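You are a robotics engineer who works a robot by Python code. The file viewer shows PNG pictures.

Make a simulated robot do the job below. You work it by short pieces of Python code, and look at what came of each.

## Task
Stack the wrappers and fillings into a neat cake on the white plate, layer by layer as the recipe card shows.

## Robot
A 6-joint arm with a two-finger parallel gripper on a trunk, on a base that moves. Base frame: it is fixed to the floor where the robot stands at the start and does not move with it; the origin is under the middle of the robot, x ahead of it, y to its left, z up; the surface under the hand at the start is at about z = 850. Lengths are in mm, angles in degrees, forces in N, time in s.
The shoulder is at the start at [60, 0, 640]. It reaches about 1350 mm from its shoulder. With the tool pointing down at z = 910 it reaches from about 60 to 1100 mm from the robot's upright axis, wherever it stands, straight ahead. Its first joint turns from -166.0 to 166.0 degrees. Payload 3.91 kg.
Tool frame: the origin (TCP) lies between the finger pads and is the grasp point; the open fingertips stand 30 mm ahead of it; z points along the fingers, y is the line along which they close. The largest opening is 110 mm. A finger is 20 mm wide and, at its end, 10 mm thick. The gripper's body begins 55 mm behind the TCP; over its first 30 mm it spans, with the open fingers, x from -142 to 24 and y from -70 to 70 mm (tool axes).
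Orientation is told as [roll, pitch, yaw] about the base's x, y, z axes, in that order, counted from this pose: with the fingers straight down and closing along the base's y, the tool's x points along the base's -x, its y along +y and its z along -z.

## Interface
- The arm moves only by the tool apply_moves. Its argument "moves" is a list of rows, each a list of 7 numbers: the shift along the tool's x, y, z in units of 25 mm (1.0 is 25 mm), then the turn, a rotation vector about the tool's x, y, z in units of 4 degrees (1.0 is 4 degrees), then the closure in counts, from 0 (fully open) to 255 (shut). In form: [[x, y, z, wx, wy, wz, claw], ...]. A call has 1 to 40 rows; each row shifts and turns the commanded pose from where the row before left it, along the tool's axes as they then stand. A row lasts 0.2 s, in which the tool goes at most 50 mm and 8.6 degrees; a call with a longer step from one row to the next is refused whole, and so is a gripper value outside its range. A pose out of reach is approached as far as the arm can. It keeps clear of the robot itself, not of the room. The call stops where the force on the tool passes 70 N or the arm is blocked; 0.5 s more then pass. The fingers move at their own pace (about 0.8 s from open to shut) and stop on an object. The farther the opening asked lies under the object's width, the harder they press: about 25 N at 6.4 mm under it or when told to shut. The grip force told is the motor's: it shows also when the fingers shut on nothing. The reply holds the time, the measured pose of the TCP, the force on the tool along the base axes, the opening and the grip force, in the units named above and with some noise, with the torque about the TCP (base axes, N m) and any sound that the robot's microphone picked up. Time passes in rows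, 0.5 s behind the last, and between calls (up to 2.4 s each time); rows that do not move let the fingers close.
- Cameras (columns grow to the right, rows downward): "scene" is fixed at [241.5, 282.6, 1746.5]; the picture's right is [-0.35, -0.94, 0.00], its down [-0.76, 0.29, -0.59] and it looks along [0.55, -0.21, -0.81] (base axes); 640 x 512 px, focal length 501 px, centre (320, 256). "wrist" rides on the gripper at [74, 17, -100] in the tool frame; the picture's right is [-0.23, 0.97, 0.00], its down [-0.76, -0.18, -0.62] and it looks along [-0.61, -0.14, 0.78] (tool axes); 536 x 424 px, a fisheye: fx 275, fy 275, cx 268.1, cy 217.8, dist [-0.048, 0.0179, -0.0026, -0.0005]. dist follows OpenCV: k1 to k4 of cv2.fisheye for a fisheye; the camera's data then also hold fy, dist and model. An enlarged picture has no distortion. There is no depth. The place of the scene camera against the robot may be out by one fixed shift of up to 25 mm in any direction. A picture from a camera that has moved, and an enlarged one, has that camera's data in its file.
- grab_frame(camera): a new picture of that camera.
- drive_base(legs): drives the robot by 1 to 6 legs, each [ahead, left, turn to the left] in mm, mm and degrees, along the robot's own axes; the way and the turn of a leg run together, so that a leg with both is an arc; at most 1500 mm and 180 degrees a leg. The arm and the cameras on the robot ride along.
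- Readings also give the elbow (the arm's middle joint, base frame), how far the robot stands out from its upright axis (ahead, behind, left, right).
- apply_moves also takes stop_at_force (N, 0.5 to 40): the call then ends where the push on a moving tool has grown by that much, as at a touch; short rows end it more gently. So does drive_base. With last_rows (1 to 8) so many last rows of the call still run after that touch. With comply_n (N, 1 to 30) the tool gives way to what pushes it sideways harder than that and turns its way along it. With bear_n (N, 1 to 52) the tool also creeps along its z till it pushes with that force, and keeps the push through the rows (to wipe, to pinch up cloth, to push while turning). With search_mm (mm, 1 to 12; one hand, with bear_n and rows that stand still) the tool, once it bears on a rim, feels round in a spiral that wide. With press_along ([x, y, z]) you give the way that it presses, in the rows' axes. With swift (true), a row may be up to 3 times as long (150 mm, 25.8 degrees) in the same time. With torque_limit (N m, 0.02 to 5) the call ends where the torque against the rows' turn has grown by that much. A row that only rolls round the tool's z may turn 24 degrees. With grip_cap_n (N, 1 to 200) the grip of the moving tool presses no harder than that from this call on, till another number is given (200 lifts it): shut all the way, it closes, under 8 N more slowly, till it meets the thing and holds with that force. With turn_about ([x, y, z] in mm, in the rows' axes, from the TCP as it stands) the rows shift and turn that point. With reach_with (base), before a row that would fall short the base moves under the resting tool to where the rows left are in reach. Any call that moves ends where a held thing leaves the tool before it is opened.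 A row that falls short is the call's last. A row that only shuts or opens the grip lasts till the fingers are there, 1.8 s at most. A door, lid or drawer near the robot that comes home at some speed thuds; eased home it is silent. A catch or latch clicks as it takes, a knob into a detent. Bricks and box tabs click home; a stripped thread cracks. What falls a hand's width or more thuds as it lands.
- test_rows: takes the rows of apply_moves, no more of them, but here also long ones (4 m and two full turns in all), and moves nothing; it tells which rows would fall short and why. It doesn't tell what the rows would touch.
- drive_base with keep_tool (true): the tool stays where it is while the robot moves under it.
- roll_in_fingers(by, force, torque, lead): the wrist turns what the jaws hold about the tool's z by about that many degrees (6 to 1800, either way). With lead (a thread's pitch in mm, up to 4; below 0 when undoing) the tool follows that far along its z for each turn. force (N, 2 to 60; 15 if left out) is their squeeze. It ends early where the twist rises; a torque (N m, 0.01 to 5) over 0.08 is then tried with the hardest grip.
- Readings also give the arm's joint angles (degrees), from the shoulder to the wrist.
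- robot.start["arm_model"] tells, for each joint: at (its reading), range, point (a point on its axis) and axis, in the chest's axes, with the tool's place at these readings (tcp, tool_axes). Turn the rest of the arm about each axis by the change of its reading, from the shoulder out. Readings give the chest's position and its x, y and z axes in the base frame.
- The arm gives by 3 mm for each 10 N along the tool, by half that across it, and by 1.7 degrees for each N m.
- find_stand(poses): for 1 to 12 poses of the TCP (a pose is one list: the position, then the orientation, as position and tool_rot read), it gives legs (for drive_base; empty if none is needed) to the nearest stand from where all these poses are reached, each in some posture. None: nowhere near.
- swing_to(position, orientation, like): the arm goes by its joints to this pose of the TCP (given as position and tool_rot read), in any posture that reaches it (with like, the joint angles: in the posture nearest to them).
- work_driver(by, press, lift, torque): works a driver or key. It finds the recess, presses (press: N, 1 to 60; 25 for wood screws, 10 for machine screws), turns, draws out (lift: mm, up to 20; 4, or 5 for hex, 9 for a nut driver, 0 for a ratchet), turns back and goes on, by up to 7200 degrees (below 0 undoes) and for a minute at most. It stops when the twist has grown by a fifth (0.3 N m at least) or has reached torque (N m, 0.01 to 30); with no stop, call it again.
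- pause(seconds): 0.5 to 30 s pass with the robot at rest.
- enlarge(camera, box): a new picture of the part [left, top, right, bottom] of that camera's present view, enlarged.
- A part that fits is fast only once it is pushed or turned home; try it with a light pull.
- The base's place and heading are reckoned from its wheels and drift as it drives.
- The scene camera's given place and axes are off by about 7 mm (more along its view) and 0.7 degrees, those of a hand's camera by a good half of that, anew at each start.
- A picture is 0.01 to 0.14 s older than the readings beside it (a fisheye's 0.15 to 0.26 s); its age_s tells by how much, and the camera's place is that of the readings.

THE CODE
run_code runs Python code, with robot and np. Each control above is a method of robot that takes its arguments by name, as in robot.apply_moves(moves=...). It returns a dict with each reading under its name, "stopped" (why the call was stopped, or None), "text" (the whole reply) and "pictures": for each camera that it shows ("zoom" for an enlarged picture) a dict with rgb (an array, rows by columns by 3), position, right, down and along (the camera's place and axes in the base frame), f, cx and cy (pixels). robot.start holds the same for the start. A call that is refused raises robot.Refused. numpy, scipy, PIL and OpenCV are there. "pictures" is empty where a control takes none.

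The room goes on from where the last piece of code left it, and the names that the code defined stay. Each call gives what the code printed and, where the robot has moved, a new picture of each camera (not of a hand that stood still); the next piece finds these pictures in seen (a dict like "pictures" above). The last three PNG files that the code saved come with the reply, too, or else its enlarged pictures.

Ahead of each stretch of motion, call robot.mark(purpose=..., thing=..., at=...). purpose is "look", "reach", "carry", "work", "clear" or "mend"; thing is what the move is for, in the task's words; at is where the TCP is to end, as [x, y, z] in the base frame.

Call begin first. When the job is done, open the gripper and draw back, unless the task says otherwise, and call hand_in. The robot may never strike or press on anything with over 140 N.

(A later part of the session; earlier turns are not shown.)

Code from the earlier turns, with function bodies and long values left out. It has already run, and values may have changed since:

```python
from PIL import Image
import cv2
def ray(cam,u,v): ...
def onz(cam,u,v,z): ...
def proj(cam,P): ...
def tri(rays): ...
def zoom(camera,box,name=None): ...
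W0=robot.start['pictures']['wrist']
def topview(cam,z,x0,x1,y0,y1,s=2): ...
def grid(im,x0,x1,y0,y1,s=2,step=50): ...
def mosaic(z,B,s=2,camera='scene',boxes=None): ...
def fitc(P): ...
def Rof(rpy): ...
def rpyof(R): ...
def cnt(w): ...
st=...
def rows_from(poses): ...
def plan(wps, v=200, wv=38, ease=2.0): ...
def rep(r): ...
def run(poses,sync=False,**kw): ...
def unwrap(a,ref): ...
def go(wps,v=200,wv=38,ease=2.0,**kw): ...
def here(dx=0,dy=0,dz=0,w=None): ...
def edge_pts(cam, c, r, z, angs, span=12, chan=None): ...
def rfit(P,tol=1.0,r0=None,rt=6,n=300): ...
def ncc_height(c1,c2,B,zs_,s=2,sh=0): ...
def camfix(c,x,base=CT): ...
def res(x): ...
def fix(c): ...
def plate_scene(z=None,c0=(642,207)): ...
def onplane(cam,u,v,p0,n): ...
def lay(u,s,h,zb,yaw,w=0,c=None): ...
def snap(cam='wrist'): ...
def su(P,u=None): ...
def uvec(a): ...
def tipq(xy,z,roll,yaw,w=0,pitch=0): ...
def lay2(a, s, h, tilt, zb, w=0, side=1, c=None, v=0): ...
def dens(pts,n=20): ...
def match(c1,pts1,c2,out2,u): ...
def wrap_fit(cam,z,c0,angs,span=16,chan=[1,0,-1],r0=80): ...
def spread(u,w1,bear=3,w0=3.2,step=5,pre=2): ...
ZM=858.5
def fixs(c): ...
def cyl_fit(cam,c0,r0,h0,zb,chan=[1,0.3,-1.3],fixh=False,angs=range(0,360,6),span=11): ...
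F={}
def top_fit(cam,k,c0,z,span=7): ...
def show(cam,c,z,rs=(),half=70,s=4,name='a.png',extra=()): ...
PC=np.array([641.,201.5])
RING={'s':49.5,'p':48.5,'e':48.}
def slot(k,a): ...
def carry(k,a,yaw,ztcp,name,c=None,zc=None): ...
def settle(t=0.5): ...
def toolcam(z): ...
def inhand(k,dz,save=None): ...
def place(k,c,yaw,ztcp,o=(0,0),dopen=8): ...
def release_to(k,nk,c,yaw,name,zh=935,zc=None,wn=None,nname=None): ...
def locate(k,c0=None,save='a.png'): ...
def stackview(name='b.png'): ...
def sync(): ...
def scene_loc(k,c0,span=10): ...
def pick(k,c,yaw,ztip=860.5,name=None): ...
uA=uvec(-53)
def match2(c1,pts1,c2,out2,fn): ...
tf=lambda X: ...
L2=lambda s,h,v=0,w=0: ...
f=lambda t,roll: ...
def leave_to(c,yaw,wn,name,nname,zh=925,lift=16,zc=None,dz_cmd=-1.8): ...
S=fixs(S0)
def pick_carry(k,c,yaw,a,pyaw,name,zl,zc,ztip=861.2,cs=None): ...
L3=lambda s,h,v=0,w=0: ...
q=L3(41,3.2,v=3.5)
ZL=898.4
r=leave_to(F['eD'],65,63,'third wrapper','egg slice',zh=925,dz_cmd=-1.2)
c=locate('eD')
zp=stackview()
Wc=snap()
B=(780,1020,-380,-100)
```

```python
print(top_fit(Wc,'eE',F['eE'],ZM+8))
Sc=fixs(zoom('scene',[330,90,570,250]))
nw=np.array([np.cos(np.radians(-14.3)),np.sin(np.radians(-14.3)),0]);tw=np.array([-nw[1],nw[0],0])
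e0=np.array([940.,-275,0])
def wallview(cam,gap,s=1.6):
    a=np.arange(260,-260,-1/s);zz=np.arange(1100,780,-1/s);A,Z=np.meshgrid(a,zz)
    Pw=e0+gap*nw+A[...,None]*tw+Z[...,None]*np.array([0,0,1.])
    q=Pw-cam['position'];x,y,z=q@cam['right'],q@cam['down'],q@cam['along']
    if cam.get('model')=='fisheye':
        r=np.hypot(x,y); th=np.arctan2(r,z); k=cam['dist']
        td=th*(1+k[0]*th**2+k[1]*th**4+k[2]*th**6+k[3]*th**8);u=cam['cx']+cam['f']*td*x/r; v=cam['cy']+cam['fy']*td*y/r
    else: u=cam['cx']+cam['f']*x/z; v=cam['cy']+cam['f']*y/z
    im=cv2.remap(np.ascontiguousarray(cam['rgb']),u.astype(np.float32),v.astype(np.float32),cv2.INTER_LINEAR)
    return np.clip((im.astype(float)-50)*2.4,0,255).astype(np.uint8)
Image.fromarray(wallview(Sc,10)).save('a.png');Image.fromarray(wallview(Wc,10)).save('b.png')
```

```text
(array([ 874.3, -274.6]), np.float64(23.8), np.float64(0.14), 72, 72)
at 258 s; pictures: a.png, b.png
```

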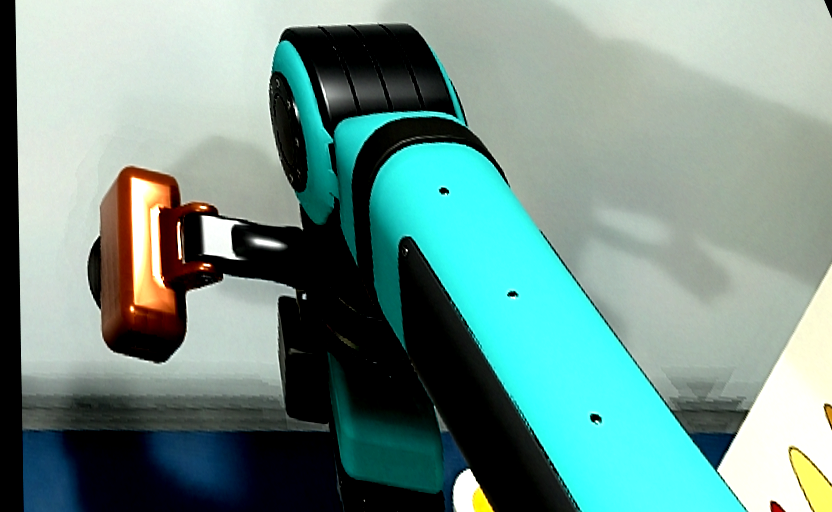

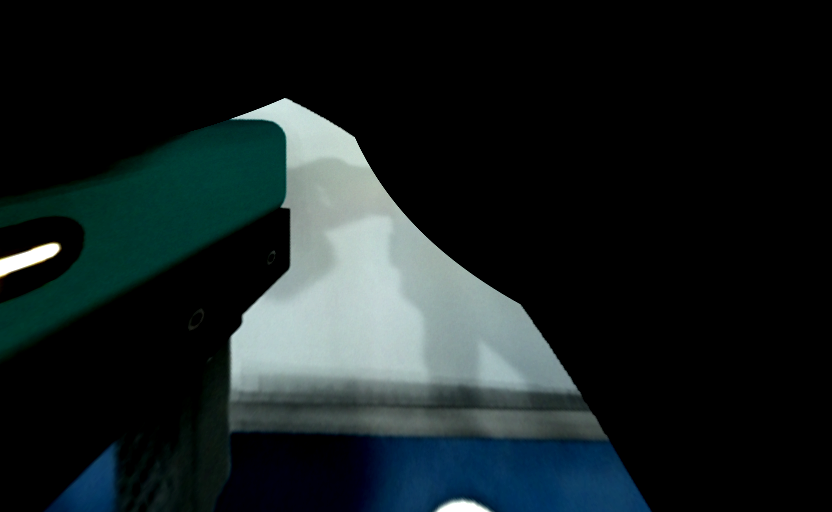

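```python
F['eE']=np.array([874.3,-274.6])
o,ztcp=pick_carry('eD',c,65,-53,37,'egg slice',ZL,968,ztip=860.8)
r=place('eD',slot('e',-53),37,ztcp-0.8,o)
r=settle();rep(r)
zb=zoom('wrist',[150,50,400,260],'b.png')
```

```text
t 260.3 pos [846.8, -174.5, 889.4] rot [-0.1, 0.1, 64.9] F [0.5, 0.7, 1.5] w 46.6 gf 7.1 stop None
   > mean force: [0.14, 0.2, 0.46]
   > joints allow a turn about the tool's z of: [250.0, -90.0]
t 264.3 pos [668.4, 163.6, 944.0] rot [-0.3, 0.2, 37.3] F [0.8, 0.1, -0.3] w 46.6 gf 6.8 stop None
   > joints allow a turn about the tool's z of: [190.0, -150.0]
in hand (ahead,left) [-2.2  0. ] (np.float64(23.5), np.float64(0.17), 28, 72)
t 265.8 pos [672.7, 163.8, 928.0] rot [-0.1, -0.1, 36.8] F [0.1, -0.1, 0.0] w 46.6 gf 7.1 stop None
   > joints allow a turn about the tool's z of: [190.0, -150.0]
t 266.7 pos [672.7, 163.9, 928.0] rot [-0.1, -0.1, 36.8] F [1.0, 0.4, 0.8] w 46.6 gf 7.2 stop None
   > mean force: [0.94, -0.29, 1.51]
at 267 s; pictures: scene, wrist, b.png
```

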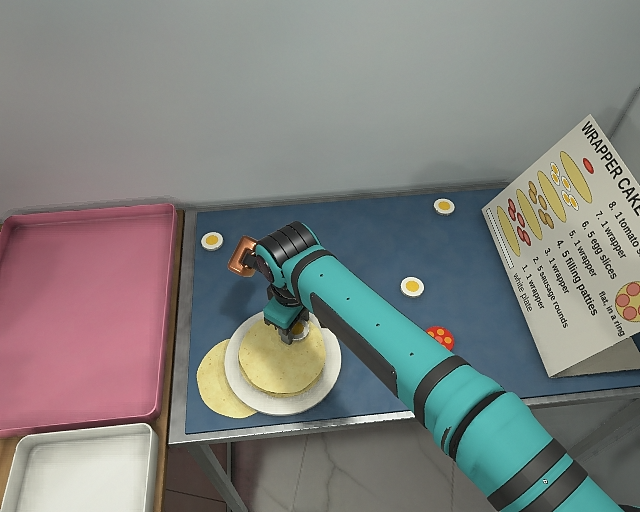

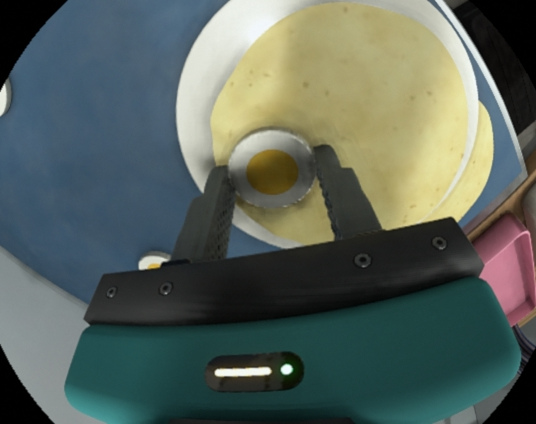

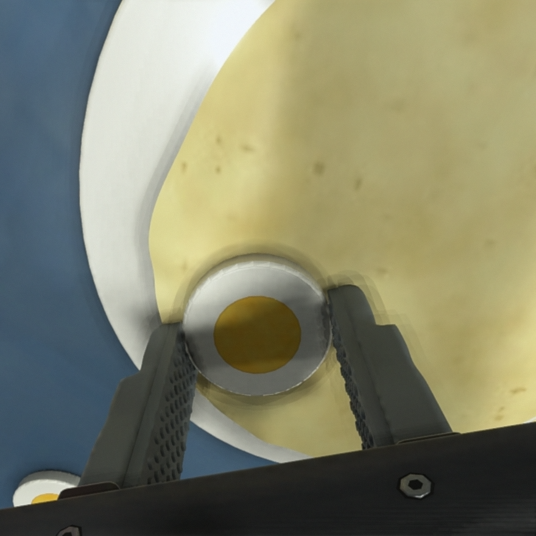

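```python
sync()
p=st['p'].copy();wo=55;y0=st['rpy'][2]
robot.mark(purpose='clear',thing='egg slice',at=[float(p[0]),float(p[1]),float(p[2]+18)])
first=[here(w=wo)];w0=st['w'];st['w']=wo
c=F['eE']
qh=tipq(c-[3,-1],892,0,122,63,pitch=13)
P=plan([[*p[:2],p[2]+17,0,0,y0,wo],[p[0]+20,p[1]-45,962,0,1,y0+10,wo],tipq(c+[-32,35],912,0,118,63,pitch=12.5),qh],v=[90,180,220,100])
st['w']=w0
print(robot.test_rows(moves=rows_from(first+list(P)))['text'])
robot.mark(purpose='reach',thing='egg slice',at=[float(x) for x in qh[:3]])
r=run(first+list(P))
c=locate('eE');rep(st['last'])
zp=stackview()
zoom('scene',[380,90,540,230],'c.png');
```

```text
every row is in reach
t 271.8 pos [865.6, -269.1, 920.5] rot [-0.2, 12.9, 121.6] F [0.8, -0.1, -0.5] w 63.5 gf 0.0 stop None
   > joints allow a turn about the tool's z of: [300.0, -30.0]
eE at (array([ 873. , -273.8]), np.float64(24.1), np.float64(0.13), 72, 72) scene [ 874.3 -274.6]
t 272.3 pos [866.0, -268.6, 920.8] rot [-0.2, 12.9, 121.6] F [0.8, -0.9, 0.3] w 63.5 gf 0.1 stop None
   > mean force: [0.25, 0.1, -0.27]
at 272 s; pictures: scene, wrist, a.png, b.png, c.png
```

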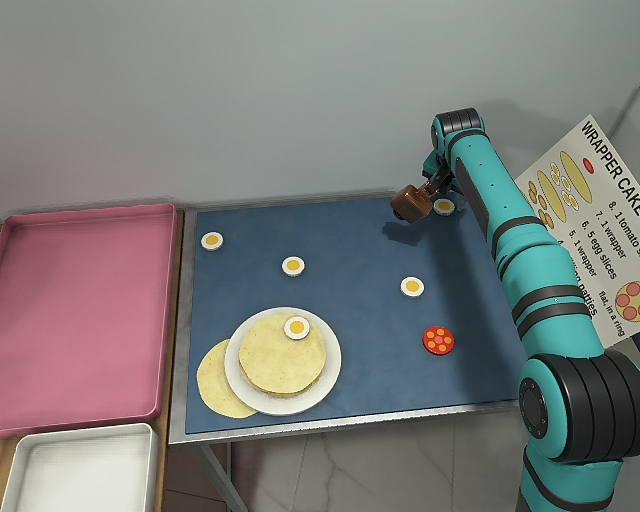

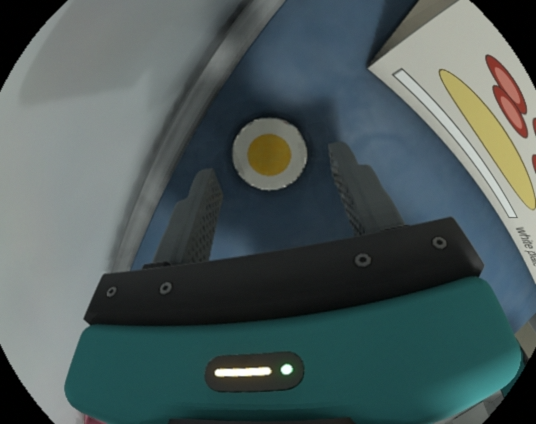

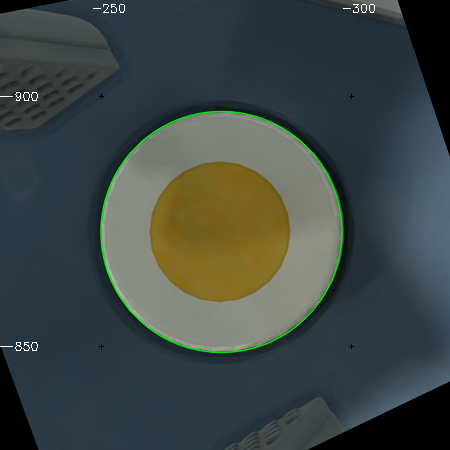

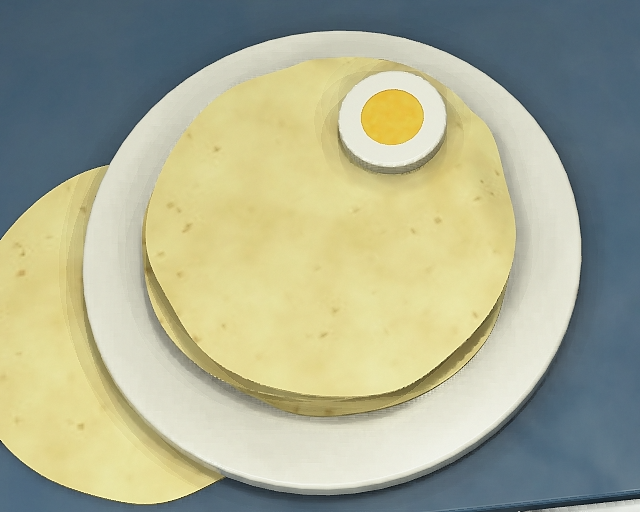

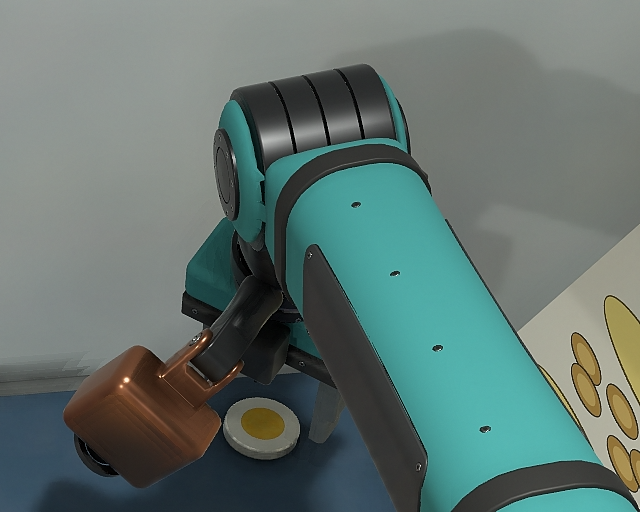

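```python
sync()
c=np.array([873.4,-274.]);T=lambda xy,z,yaw,w:tipq(xy,z,0,yaw,w,pitch=13)
robot.mark(purpose='reach',thing='egg slice',at=[float(x) for x in T(c,862.3,122,63)[:3]])
P=plan([T(c,877,122,63),T(c,862.3,122,63)],v=[80,40])
r=run(list(P)+[P[-1]]*2+[[*P[-1][:6],44.5]])
assert abs(r['width']-48)<2.6 and r['grasp_force']>4
tip=np.array(r['position'])+30*Rof(r['tool_rot'])[:,2];print(tip)
zt=tip[2];cs=slot('e',19);zpl=ZL+(zt-ZM)
robot.mark(purpose='carry',thing='egg slice',at=[float(x) for x in T(cs,zpl,109,44.5)[:3]])
d=cs-c
r=go([T(c+[-3,3],884,122,44.5),T(c+d*0.4,938,117,44.5),T(c+d*0.95,934,110,44.5),T(cs,zpl+15,109,44.5)],v=[100,200,200,110])
assert r['grasp_force']>3.5
r=settle();rep(r)
tip=np.array(r['position'])+30*Rof(r['tool_rot'])[:,2]
z=fix(zoom('wrist',[200,100,350,235]));f=top_fit(z,'e',tip[:2],tip[2]+(ZM+8-zt),span=6);print(f,tip)
show(z,tip[:2],tip[2]+(ZM+8-zt),half=45,s=6,extra=[(f[0],f[1])])
```

```text
t 274.5 pos [868.5, -268.4, 892.1] rot [0.2, 12.9, 122.2] F [0.7, 0.3, -0.6] w 46.7 gf 9.1 stop None
   > mean force: [0.02, 0.16, -0.06]
   > joints allow a turn about the tool's z of: [300.0, -30.0]
[ 871.98 -274.12  862.86]
t 279.2 pos [680.6, 221.4, 945.9] rot [-0.2, 12.9, 109.2] F [-0.5, 0.6, 0.2] w 46.7 gf 9.6 stop None
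   > joints allow a turn about the tool's z of: [250.0, -90.0]
t 279.7 pos [680.6, 221.5, 945.9] rot [-0.2, 13.0, 109.2] F [-0.4, 0.1, 0.1] w 46.7 gf 8.7 stop None
   > mean force: [-0.05, -0.07, -0.01]
(array([683.4, 215.4]), np.float64(24.5), np.float64(0.26), 40, 72) [682.92 215.16 916.67]
at 280 s; pictures: scene, wrist, a.png
```

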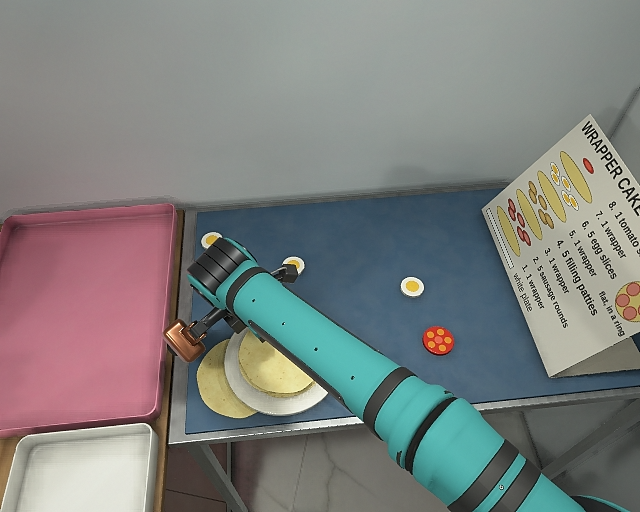

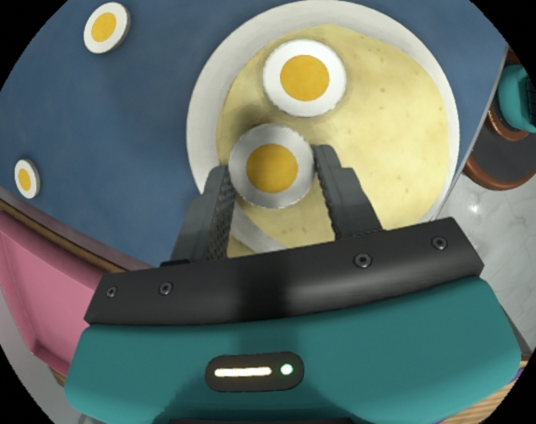

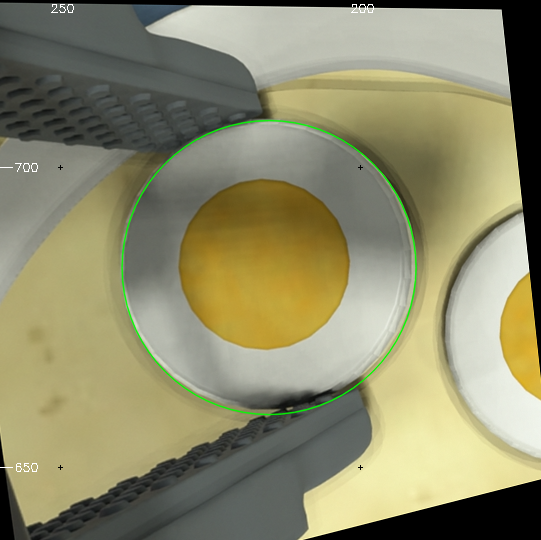

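```python
sync()
cs2=cs-[0.5,0.2]
r=run(plan([T(cs2,zpl+5,109,44.5),T(cs2,zpl+0.2,109,44.5)],v=[45,25],ease=1.0))
r=release_to('eE','eA',F['eA'],82,'egg slice',zh=927,wn=63) if False else None
p=st['p'].copy();wo=55
robot.mark(purpose='clear',thing='egg slice',at=[float(p[0]),float(p[1]),float(p[2]+18)])
first=[here(w=wo)];w0=st['w'];st['w']=wo
c=F['eA']
P=plan([[*p[:2],p[2]+17,0,13,109,wo],[p[0]+45,p[1]+6,966,0,11,105,wo],[c[0]-30,c[1]-5,945,0,1,84,63],[*c,927,0,0,82,63]],v=[90,180,220,110])
st['w']=w0
robot.mark(purpose='reach',thing='egg slice',at=[*map(float,c),927.])
r=run(first+list(P))
c=locate('eA');rep(st['last'])
zp=stackview()
Wc=snap()
print(onz(S,174,204,900),onz(S,168,217,853))
```

```text
t 280.6 pos [684.4, 223.8, 933.8] rot [-0.2, 13.0, 109.2] F [0.5, 0.2, -0.3] w 46.7 gf 9.0 stop None
   > joints allow a turn about the tool's z of: [250.0, -90.0]
t 283.8 pos [970.8, 262.0, 927.8] rot [0.0, -0.1, 82.0] F [-0.1, 1.1, 0.2] w 63.1 gf 0.0 stop None
   > joints allow a turn about the tool's z of: [230.0, -100.0]
eA at (array([968.1, 261.5]), np.float64(23.9), np.float64(0.12), 72, 72) scene [969.7 261.2]
t 284.3 pos [970.8, 262.2, 927.7] rot [0.0, -0.1, 82.1] F [0.1, -0.4, 0.0] w 63.1 gf 0.1 stop None
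   > mean force: [0.03, -0.23, 0.35]
[1071.05  318.7   900.  ] [1081.25  342.01  853.  ]
at 284 s; pictures: scene, wrist, a.png, b.png
```

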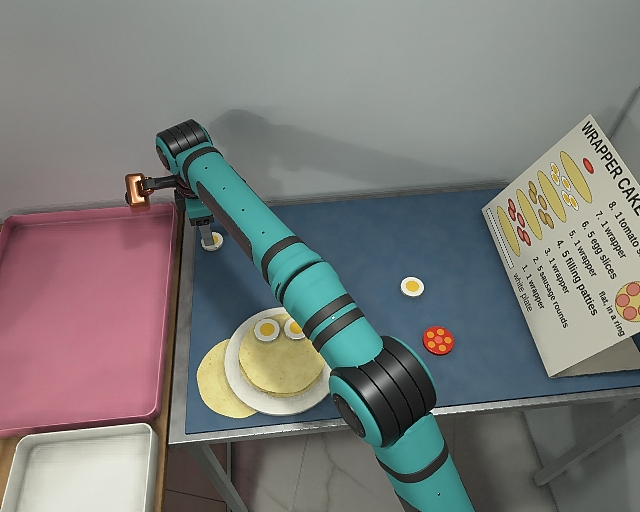

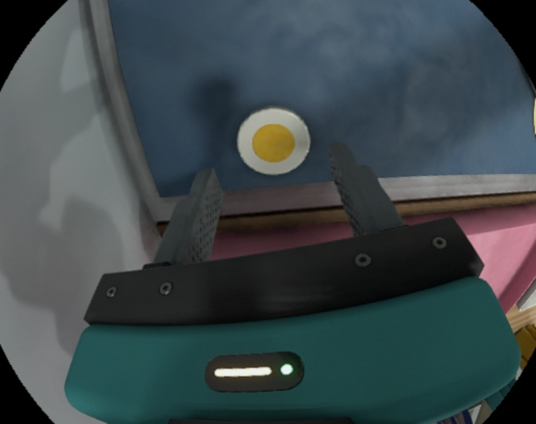

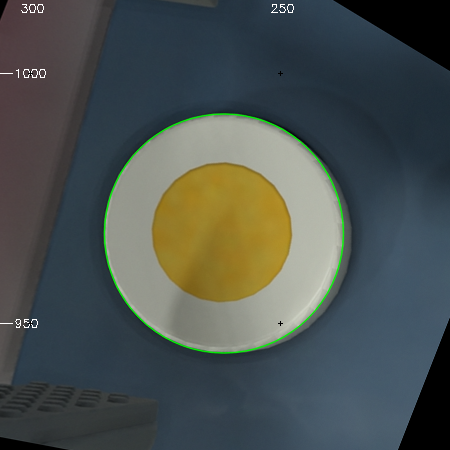

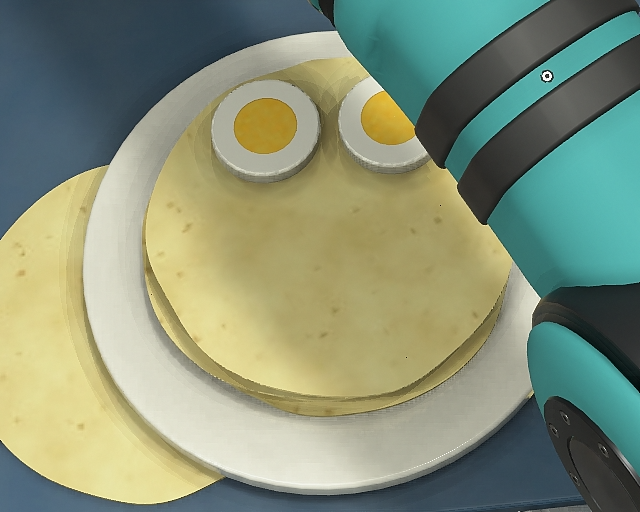

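```python
X,e=tri([ray(fix(W0),309,154),ray(S,158,416)]);print('tray rim corner',X,e)
assert X[2]<925
o,ztcp=pick_carry('eA',c,82,163,73,'egg slice',ZL,968,ztip=860.8)
r=place('eA',slot('e',163),73,ztcp+0.9,o)
r=release_to('eA','eC',F['eC'],15,'egg slice',zh=927,wn=63)
c=locate('eC');rep(st['last'])
zp=stackview()
Wc=snap();print(top_fit(Wc,'t',F['t'],ZM+7.5))
```

```text
tray rim corner [618.5  445.41 861.22] [np.float64(2.3774413331468818), np.float64(2.3774413331470177)]
t 286.4 pos [969.5, 263.6, 892.4] rot [0.1, 0.0, 82.1] F [-0.5, -0.9, -0.1] w 46.6 gf 8.1 stop None
   > mean force: [-0.11, -0.03, 0.06]
   > joints allow a turn about the tool's z of: [230.0, -100.0]
t 289.7 pos [597.1, 215.0, 947.9] rot [0.1, -0.2, 73.3] F [0.2, -0.1, -0.1] w 46.6 gf 7.0 stop None
   > joints allow a turn about the tool's z of: [220.0, -120.0]
in hand (ahead,left) [-3.5 -0.5] (np.float64(25.1), np.float64(0.24), 37, 72)
t 291.0 pos [598.2, 217.5, 933.7] rot [0.2, -0.2, 73.3] F [-0.2, 0.6, 0.5] w 46.6 gf 6.7 stop None
   > joints allow a turn about the tool's z of: [220.0, -120.0]
t 295.2 pos [698.5, -97.7, 927.0] rot [0.0, -0.1, 15.2] F [0.3, -0.2, 0.0] w 63.7 gf 0.0 stop None
   > joints allow a turn about the tool's z of: [190.0, -140.0]
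eC at (array([ 699.6, -101.1]), np.float64(24.1), np.float64(0.16), 56, 72) scene [698.4 -98.7]
t 295.7 pos [698.5, -97.8, 926.9] rot [0.0, 0.0, 15.2] F [0.2, -0.5, -0.7] w 63.7 gf 0.1 stop None
   > mean force: [-0.09, -0.1, -0.19]
Traceback (most recent call last):
  File "code88", line 9, in <module>
    Wc=snap();print(top_fit(Wc,'t',F['t'],ZM+7.5))
                    ~~~~~~~^^^^^^^^^^^^^^^^^^^^^^
  File "code39", line 13, in top_fit
    return rfit(E,tol=0.5,r0=DI[k[0]]/2,rt=2.5,n=500)
  File "code9", line 21, in rfit
    P=np.array(P)[:,:2];rng=np.random.default_rng(0);best=None
      ~~~~~~~~~~~^^^^^^
IndexError: too many indices for array: array is 1-dimensional, but 2 were indexed
at 296 s; pictures: scene, wrist, a.png, b.png
```

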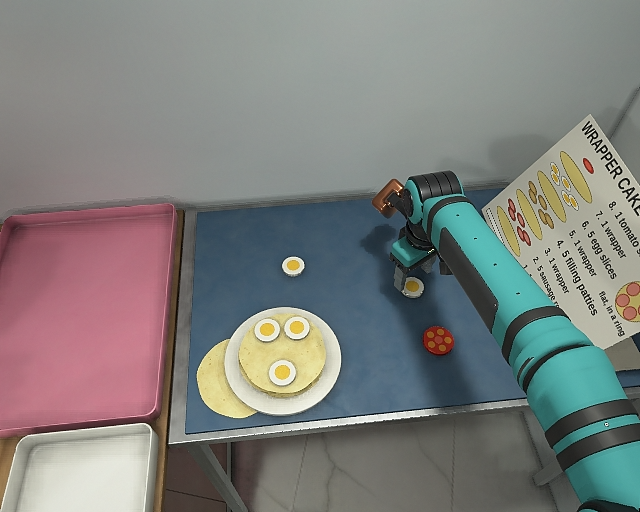

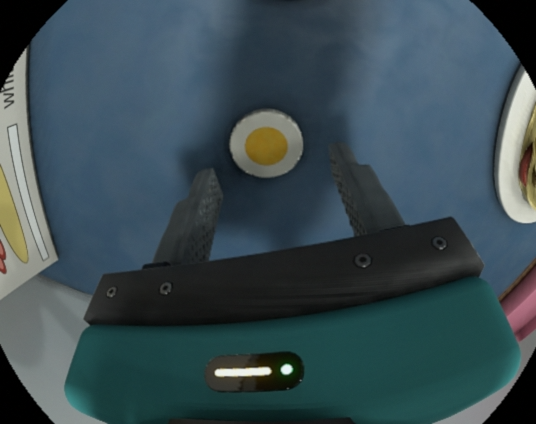

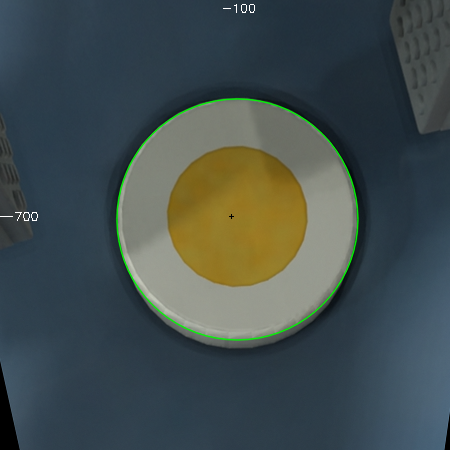

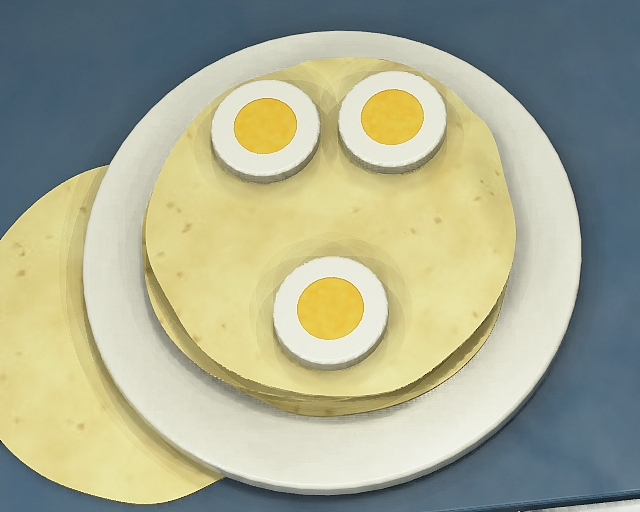

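```python
o,ztcp=pick_carry('eC',c,15,235,-35,'egg slice',ZL,968,ztip=860.8)
r=place('eC',slot('e',235),-35,ztcp+0.7,o)
r=release_to('eC','eB',F['eB'],-15,'egg slice',zh=927,wn=63)
c=locate('eB');rep(st['last'])
zp=stackview()
zw=fixs(zoom('scene',[185,325,295,426],'c.png'))
W4f=wrap_fit(zw,861,(636,288),range(25,170,3),span=9,chan=[1,0.3,-1]);print(W4f)
```

```text
t 297.7 pos [698.6, -101.6, 891.8] rot [0.0, 0.0, 15.2] F [-0.3, 0.3, 1.1] w 46.8 gf 9.7 stop None
   > mean force: [-0.02, -0.24, 0.14]
   > joints allow a turn about the tool's z of: [190.0, -140.0]
t 301.2 pos [611.7, 161.7, 948.2] rot [0.2, -0.1, -34.8] F [0.3, 0.0, 0.0] w 46.8 gf 9.4 stop None
   > joints allow a turn about the tool's z of: [120.0, -220.0]
in hand (ahead,left) [-4.8  0.2] (np.float64(22.8), np.float64(0.23), 36, 72)
t 302.8 pos [617.9, 160.9, 932.5] rot [0.2, -0.1, -34.8] F [0.0, 0.6, 0.1] w 46.8 gf 9.6 stop None
   > joints allow a turn about the tool's z of: [120.0, -220.0]
t 305.9 pos [840.3, 116.4, 927.0] rot [-0.1, -0.1, -14.8] F [-0.3, 0.2, 0.0] w 62.9 gf 0.0 stop None
   > joints allow a turn about the tool's z of: [140.0, -190.0]
eB at (array([839.4, 113.3]), np.float64(23.9), np.float64(0.11), 53, 72) scene [839.  114.8]
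t 306.4 pos [840.3, 116.5, 927.0] rot [-0.1, -0.1, -14.8] F [0.1, 0.1, 0.2] w 62.9 gf 0.1 stop None
   > mean force: [0.02, -0.01, -0.03]
(array([640.2, 286.4]), np.float64(0.9), 49)
at 306 s; pictures: scene, wrist, a.png, b.png, c.png
```

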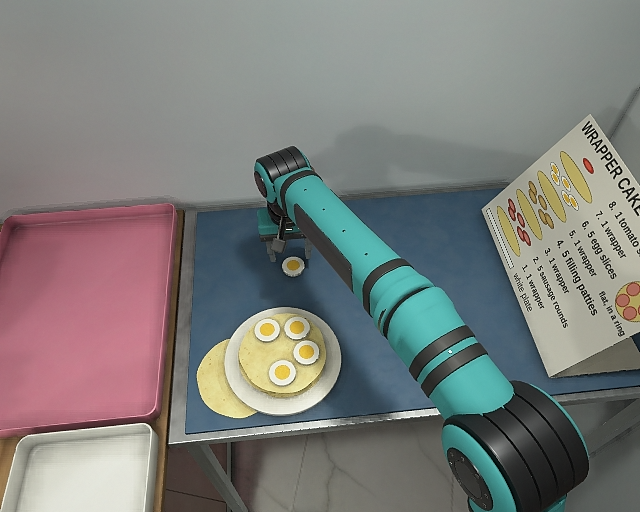

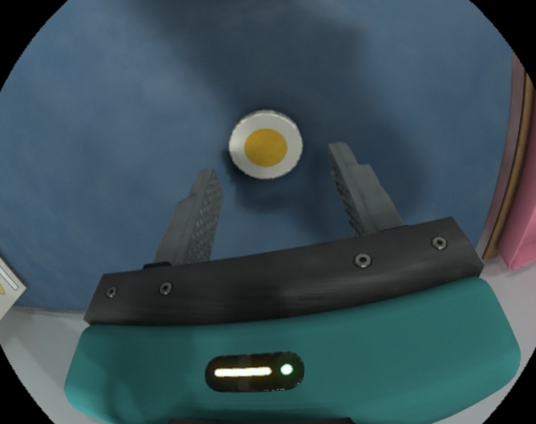

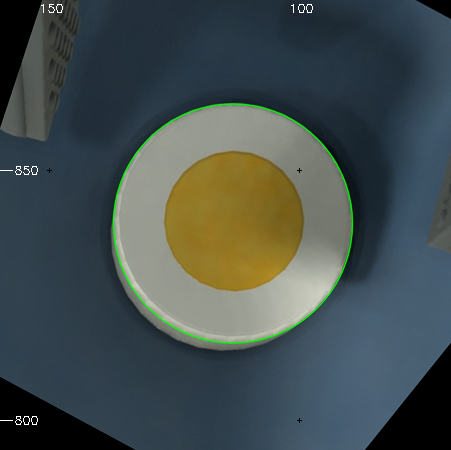

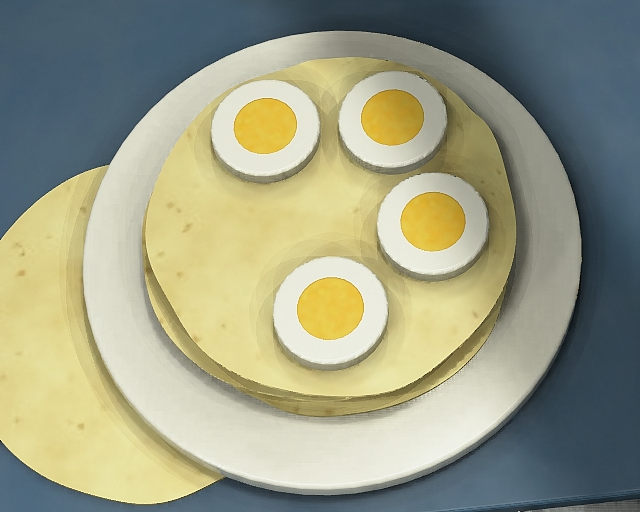

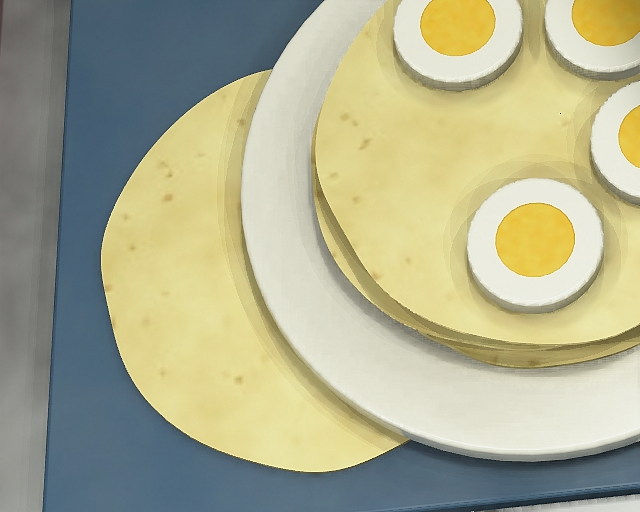

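```python
o,ztcp=pick_carry('eB',c,-15,91,1,'egg slice',ZL,968,ztip=860.8)
r=place('eB',slot('e',91)+[0,0.7],1,ztcp+0.7,o)
W4c=np.array([640.2,287.]);uC=uvec(91)
p=st['p'].copy();wo=55
robot.mark(purpose='clear',thing='egg slice',at=[float(p[0]),float(p[1]),float(p[2]+18)])
first=[here(w=wo)];w0=st['w'];st['w']=wo
pp=np.array([639.5,342.5])
P=plan([[*p[:2],p[2]+17,0,0,1,wo],[p[0],p[1]+42,955,0,0,1,44],[pp[0],pp[1]-6,936,0,0,1,32],[*pp,914,0,0,1,31.5]],v=[80,130,120,70])
st['w']=w0
robot.mark(purpose='reach',thing='fourth wrapper',at=[*map(float,pp),914.])
r=run(first+list(P))
settle();rep(st['last'])
Wc=snap()
print(wrap_fit(Wc,861,W4c,range(60,170,3),span=10,chan=[1,0.3,-1]))
print(rfit(edge_pts(Wc,PC,110,870,range(70,180,2),10,chan=[0,0,1]),r0=110,rt=3))
show(Wc,W4c,861,rs=[80],half=110,s=3.5)
zp=stackview()
```

```text
t 308.5 pos [839.2, 112.7, 889.1] rot [0.0, 0.1, -14.9] F [0.1, -0.1, 1.0] w 47.0 gf 9.5 stop None
   > mean force: [0.2, -0.05, 0.27]
   > joints allow a turn about the tool's z of: [150.0, -190.0]
t 311.1 pos [642.2, 247.2, 944.8] rot [0.1, 0.1, 1.1] F [0.7, -0.2, -0.7] w 47.0 gf 9.5 stop None
   > joints allow a turn about the tool's z of: [150.0, -190.0]
in hand (ahead,left) [-3.7  1. ] (np.float64(24.0), np.float64(0.28), 32, 72)
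t 312.5 pos [642.1, 250.7, 929.5] rot [0.1, 0.1, 1.1] F [0.3, -1.0, -0.4] w 47.0 gf 9.5 stop None
   > joints allow a turn about the tool's z of: [150.0, -190.0]
t 315.3 pos [638.9, 343.1, 914.2] rot [0.2, 0.0, 1.1] F [-0.2, -0.2, -0.5] w 31.9 gf 0.0 stop None
   > joints allow a turn about the tool's z of: [140.0, -200.0]
t 315.8 pos [638.9, 343.1, 914.2] rot [0.2, 0.0, 1.1] F [-0.3, -0.1, 0.2] w 31.9 gf 0.0 stop None
   > mean force: [0.07, -0.1, 0.2]
(array([640.2, 285.5]), np.float64(0.7), 27)
(array([639.7, 202.1]), np.float64(108.0), np.float64(0.2), 45, 55)
at 316 s; pictures: scene, wrist, a.png, b.png
```

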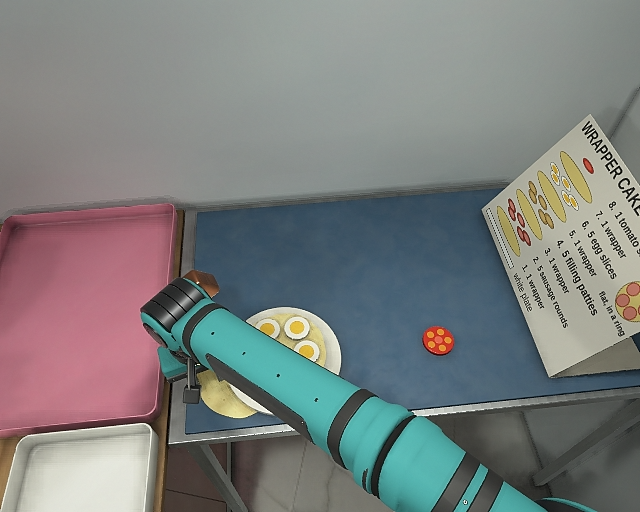

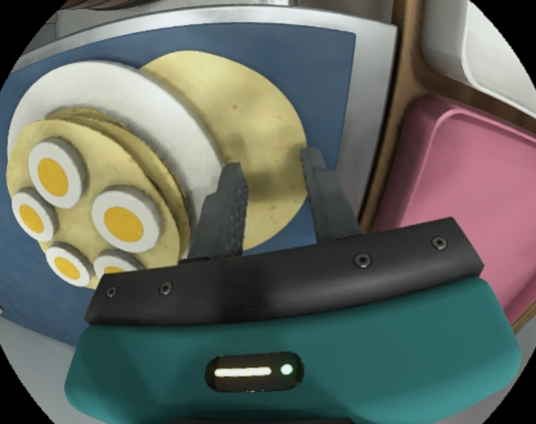

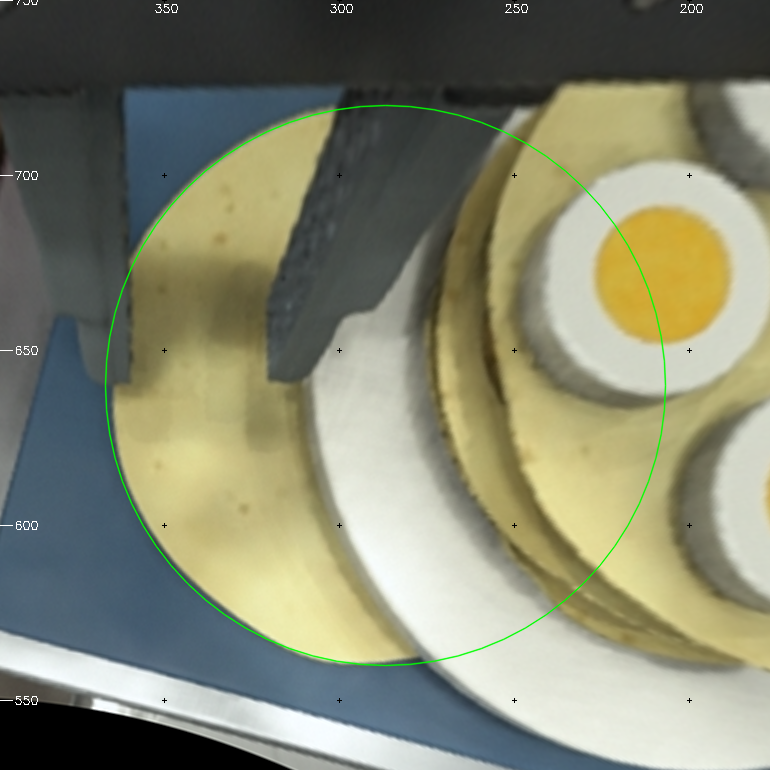

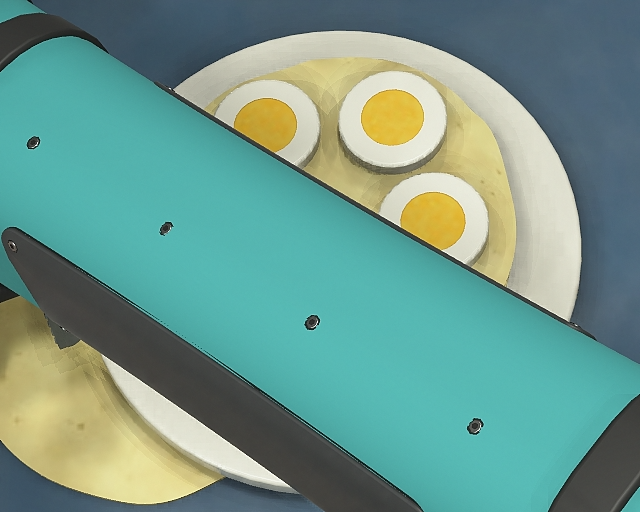

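```python
W4c=np.array([640.2,285.5]);pp=np.array([639.3,340.6])
sync()
robot.mark(purpose='reach',thing='fourth wrapper',at=[*map(float,pp),891.])
r=go([[*pp,905,0,0,1,28.3],[*pp,893,0,0,1,28.3]],v=[40,30])
r=settle();rep(r)
zb=zoom('wrist',[170,70,370,250],'b.png')
```

```text
t 317.2 pos [637.4, 341.3, 894.3] rot [0.1, 0.1, 1.1] F [-0.5, -0.2, 1.1] w 27.8 gf 0.1 stop None
   > joints allow a turn about the tool's z of: [140.0, -200.0]
t 317.7 pos [637.4, 341.3, 894.4] rot [0.1, 0.1, 1.1] F [-0.7, 0.3, 0.2] w 27.8 gf 0.0 stop None
   > mean force: [0.33, -0.01, -0.25]
at 318 s; pictures: scene, wrist, b.png
```

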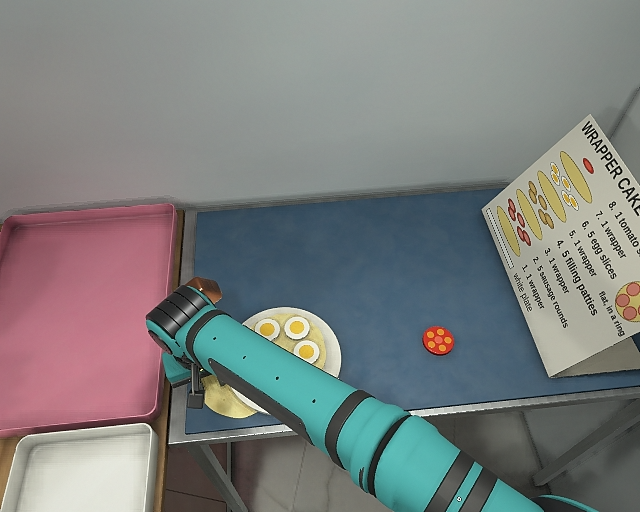

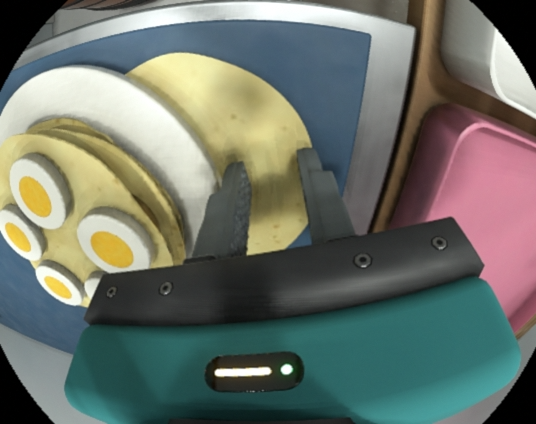

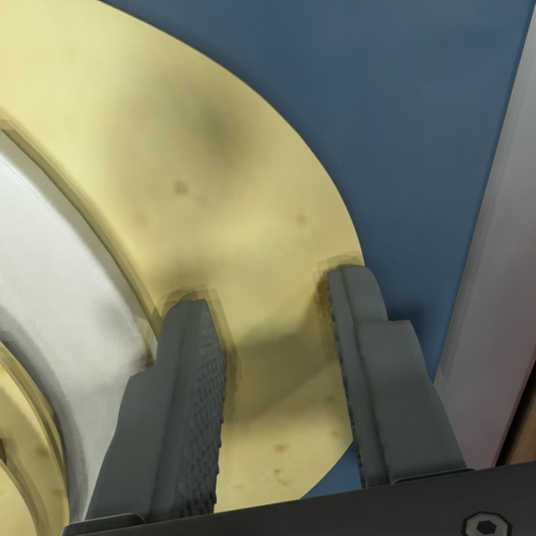

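```python
sync();st['w']=27.8
robot.mark(purpose='work',thing='fourth wrapper',at=[637.5,331.,891.])
P=[here()]*5+[here(dx=-uC[0]*s,dy=-uC[1]*s,w=w) for s,w in ((3,21),(6.3,13.5),(9.5,6),(10.5,0))]+[here(dx=-uC[0]*10.5,dy=-uC[1]*10.5,w=0)]*2
r=run(P,bear_n=10,sync=True)
zb=zoom('wrist',[150,20,400,260],'b.png')
Wc=snap();show(Wc,W4c,861,rs=[80],half=110,s=3.5)
```

```text
t 320.1 pos [638.9, 331.9, 890.9] rot [0.2, -0.2, 1.0] F [0.1, 3.5, 11.0] w 2.7 gf 25.4 stop None
   > mean force: [0.27, 3.02, 9.29]
   > joints allow a turn about the tool's z of: [140.0, -200.0]
at 320 s; pictures: scene, wrist, b.png, a.png
```

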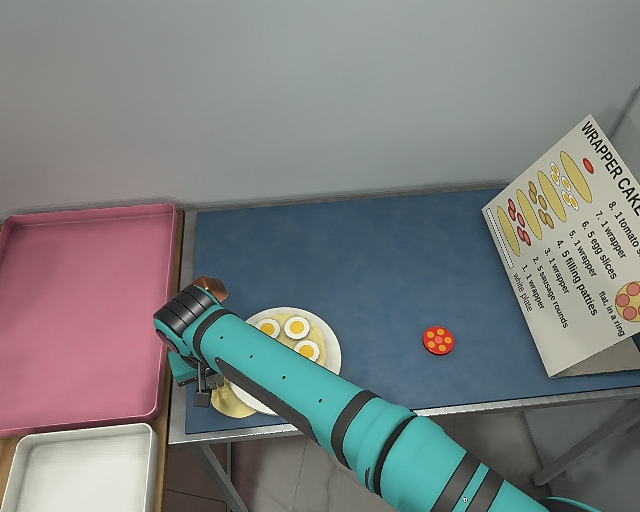

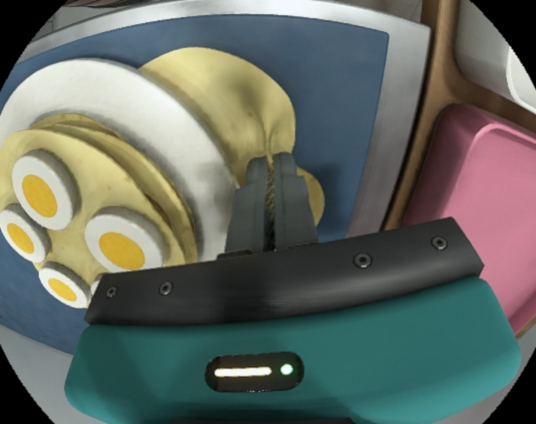

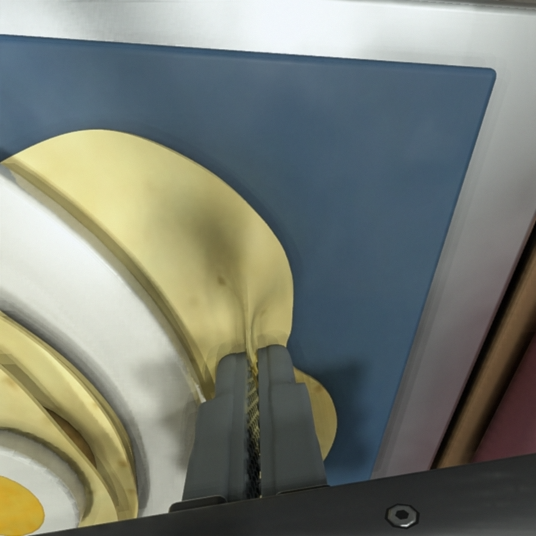

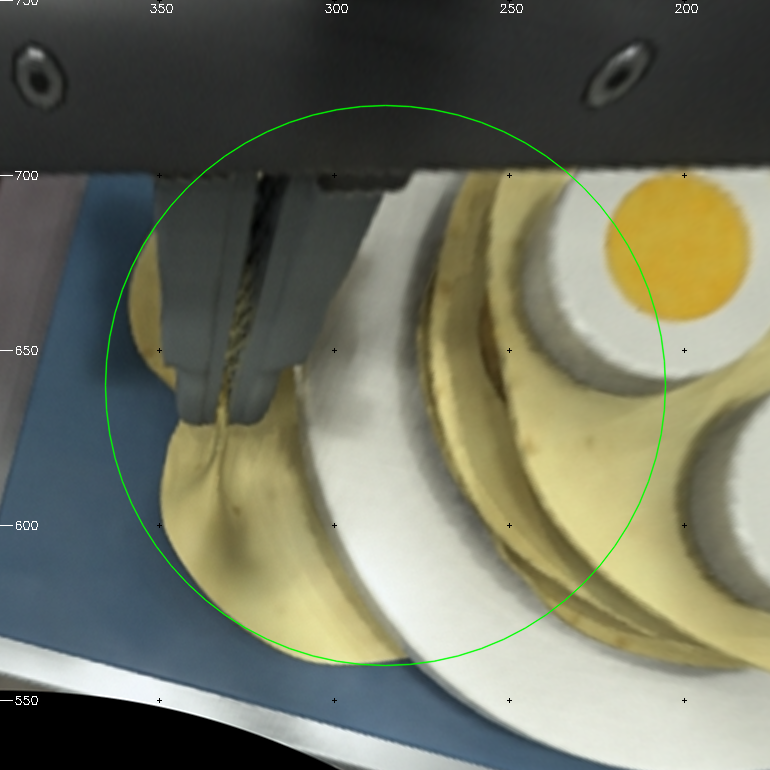

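```python
st['rpy']=np.array([0.1,-0.1,1.]);st['p'][2]-=3.2
p=st['p'].copy();p4=p.copy()
robot.mark(purpose='carry',thing='fourth wrapper',at=[*map(float,p[:2]+28*uC),910.])
r=go([[*(p[:2]+4*uC),p[2]+8,0,0,1,0],[*(p[:2]+28*uC),910,0,0,1,0]],v=22)
settle();rep(st['last'])
zb=zoom('wrist',[60,20,400,260],'b.png')
zp=zoom('scene',[215,290,385,426],'a.png');print(plate_scene(zp))
```

```text
t 322.6 pos [638.5, 358.2, 906.7] rot [-0.2, -0.1, 1.1] F [-0.8, -3.8, -1.9] w 2.5 gf 25.3 stop None
   > joints allow a turn about the tool's z of: [140.0, -200.0]
t 323.2 pos [638.3, 358.7, 907.2] rot [-0.2, -0.1, 1.1] F [0.0, -3.6, -1.4] w 2.5 gf 24.5 stop None
   > mean force: [0.18, -3.61, -1.41]
(array([641.6, 223.6]), np.float64(108.8), np.float64(0.14), 24, 120)
at 323 s; pictures: scene, wrist, b.png, a.png
```

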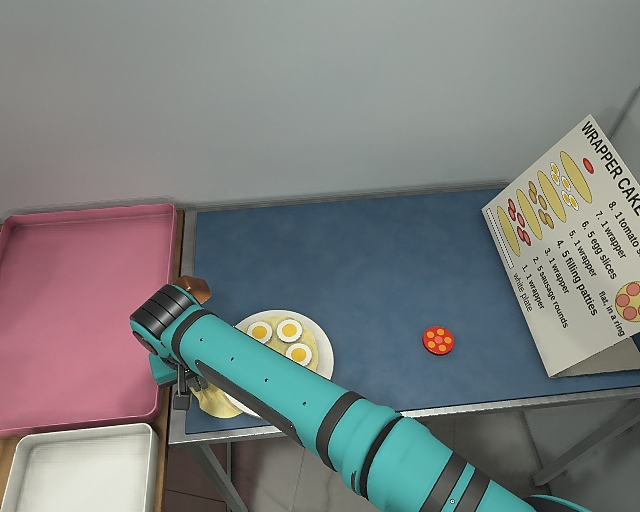

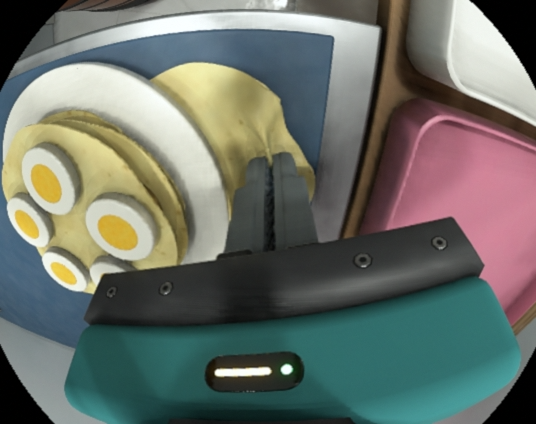

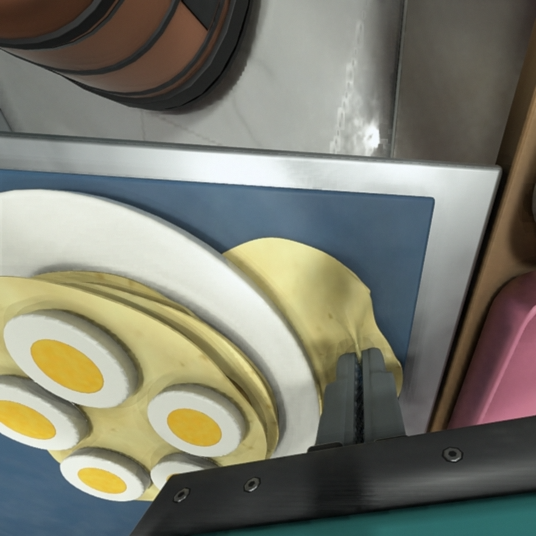

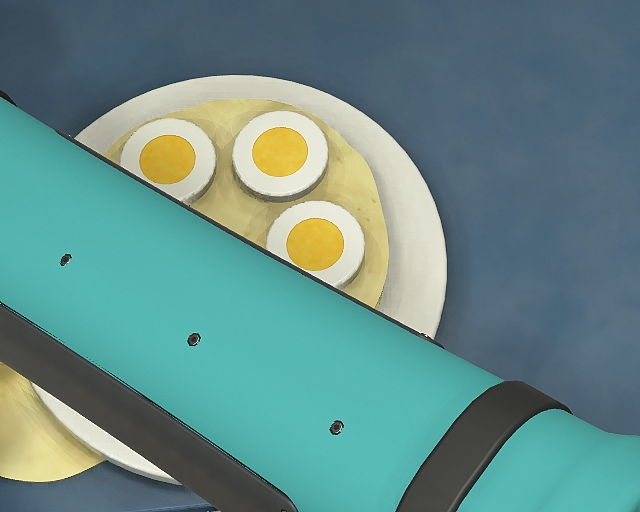

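```python
sync();x0=st['p'][0];yr=327.5
def pull(rad,al): return [x0,yr+rad*np.cos(np.radians(al)),866+rad*np.sin(np.radians(al))+30,0,0,1,0]
print(pull(33,38),pull(35,53),pull(78,53))
robot.mark(purpose='carry',thing='fourth wrapper',at=[float(x) for x in pull(78,53)[:3]])
r=go([pull(33,38),pull(36,52),pull(78,53)],v=[30,30,55])
settle();rep(st['last'])
zb=zoom('wrist',[60,20,400,260],'b.png')
zp=zoom('scene',[205,290,375,426],'a.png');print(plate_scene(zp,(642,226)))
```

```text
[np.float64(638.3), np.float64(353.5043548690218), np.float64(916.3168286857467), 0, 0, 1, 0] [np.float64(638.3), np.float64(348.5635258103217), np.float64(923.9522428516552), 0, 0, 1, 0] [np.float64(638.3), np.float64(374.4415718058598), np.float64(958.2935697836888), 0, 0, 1, 0]
t 325.4 pos [639.8, 373.9, 957.3] rot [-0.1, -0.1, 1.1] F [0.7, -2.5, -4.1] w 2.5 gf 25.3 stop None
   > joints allow a turn about the tool's z of: [140.0, -200.0]
t 326.2 pos [637.7, 374.9, 958.4] rot [-0.1, -0.2, 1.1] F [0.1, -2.1, -4.2] w 2.5 gf 25.1 stop None
   > mean force: [0.32, -2.7, -3.61]
(array([640.5, 223.1]), np.float64(109.4), np.float64(0.28), 68, 120)
at 326 s; pictures: scene, wrist, b.png, a.png
```

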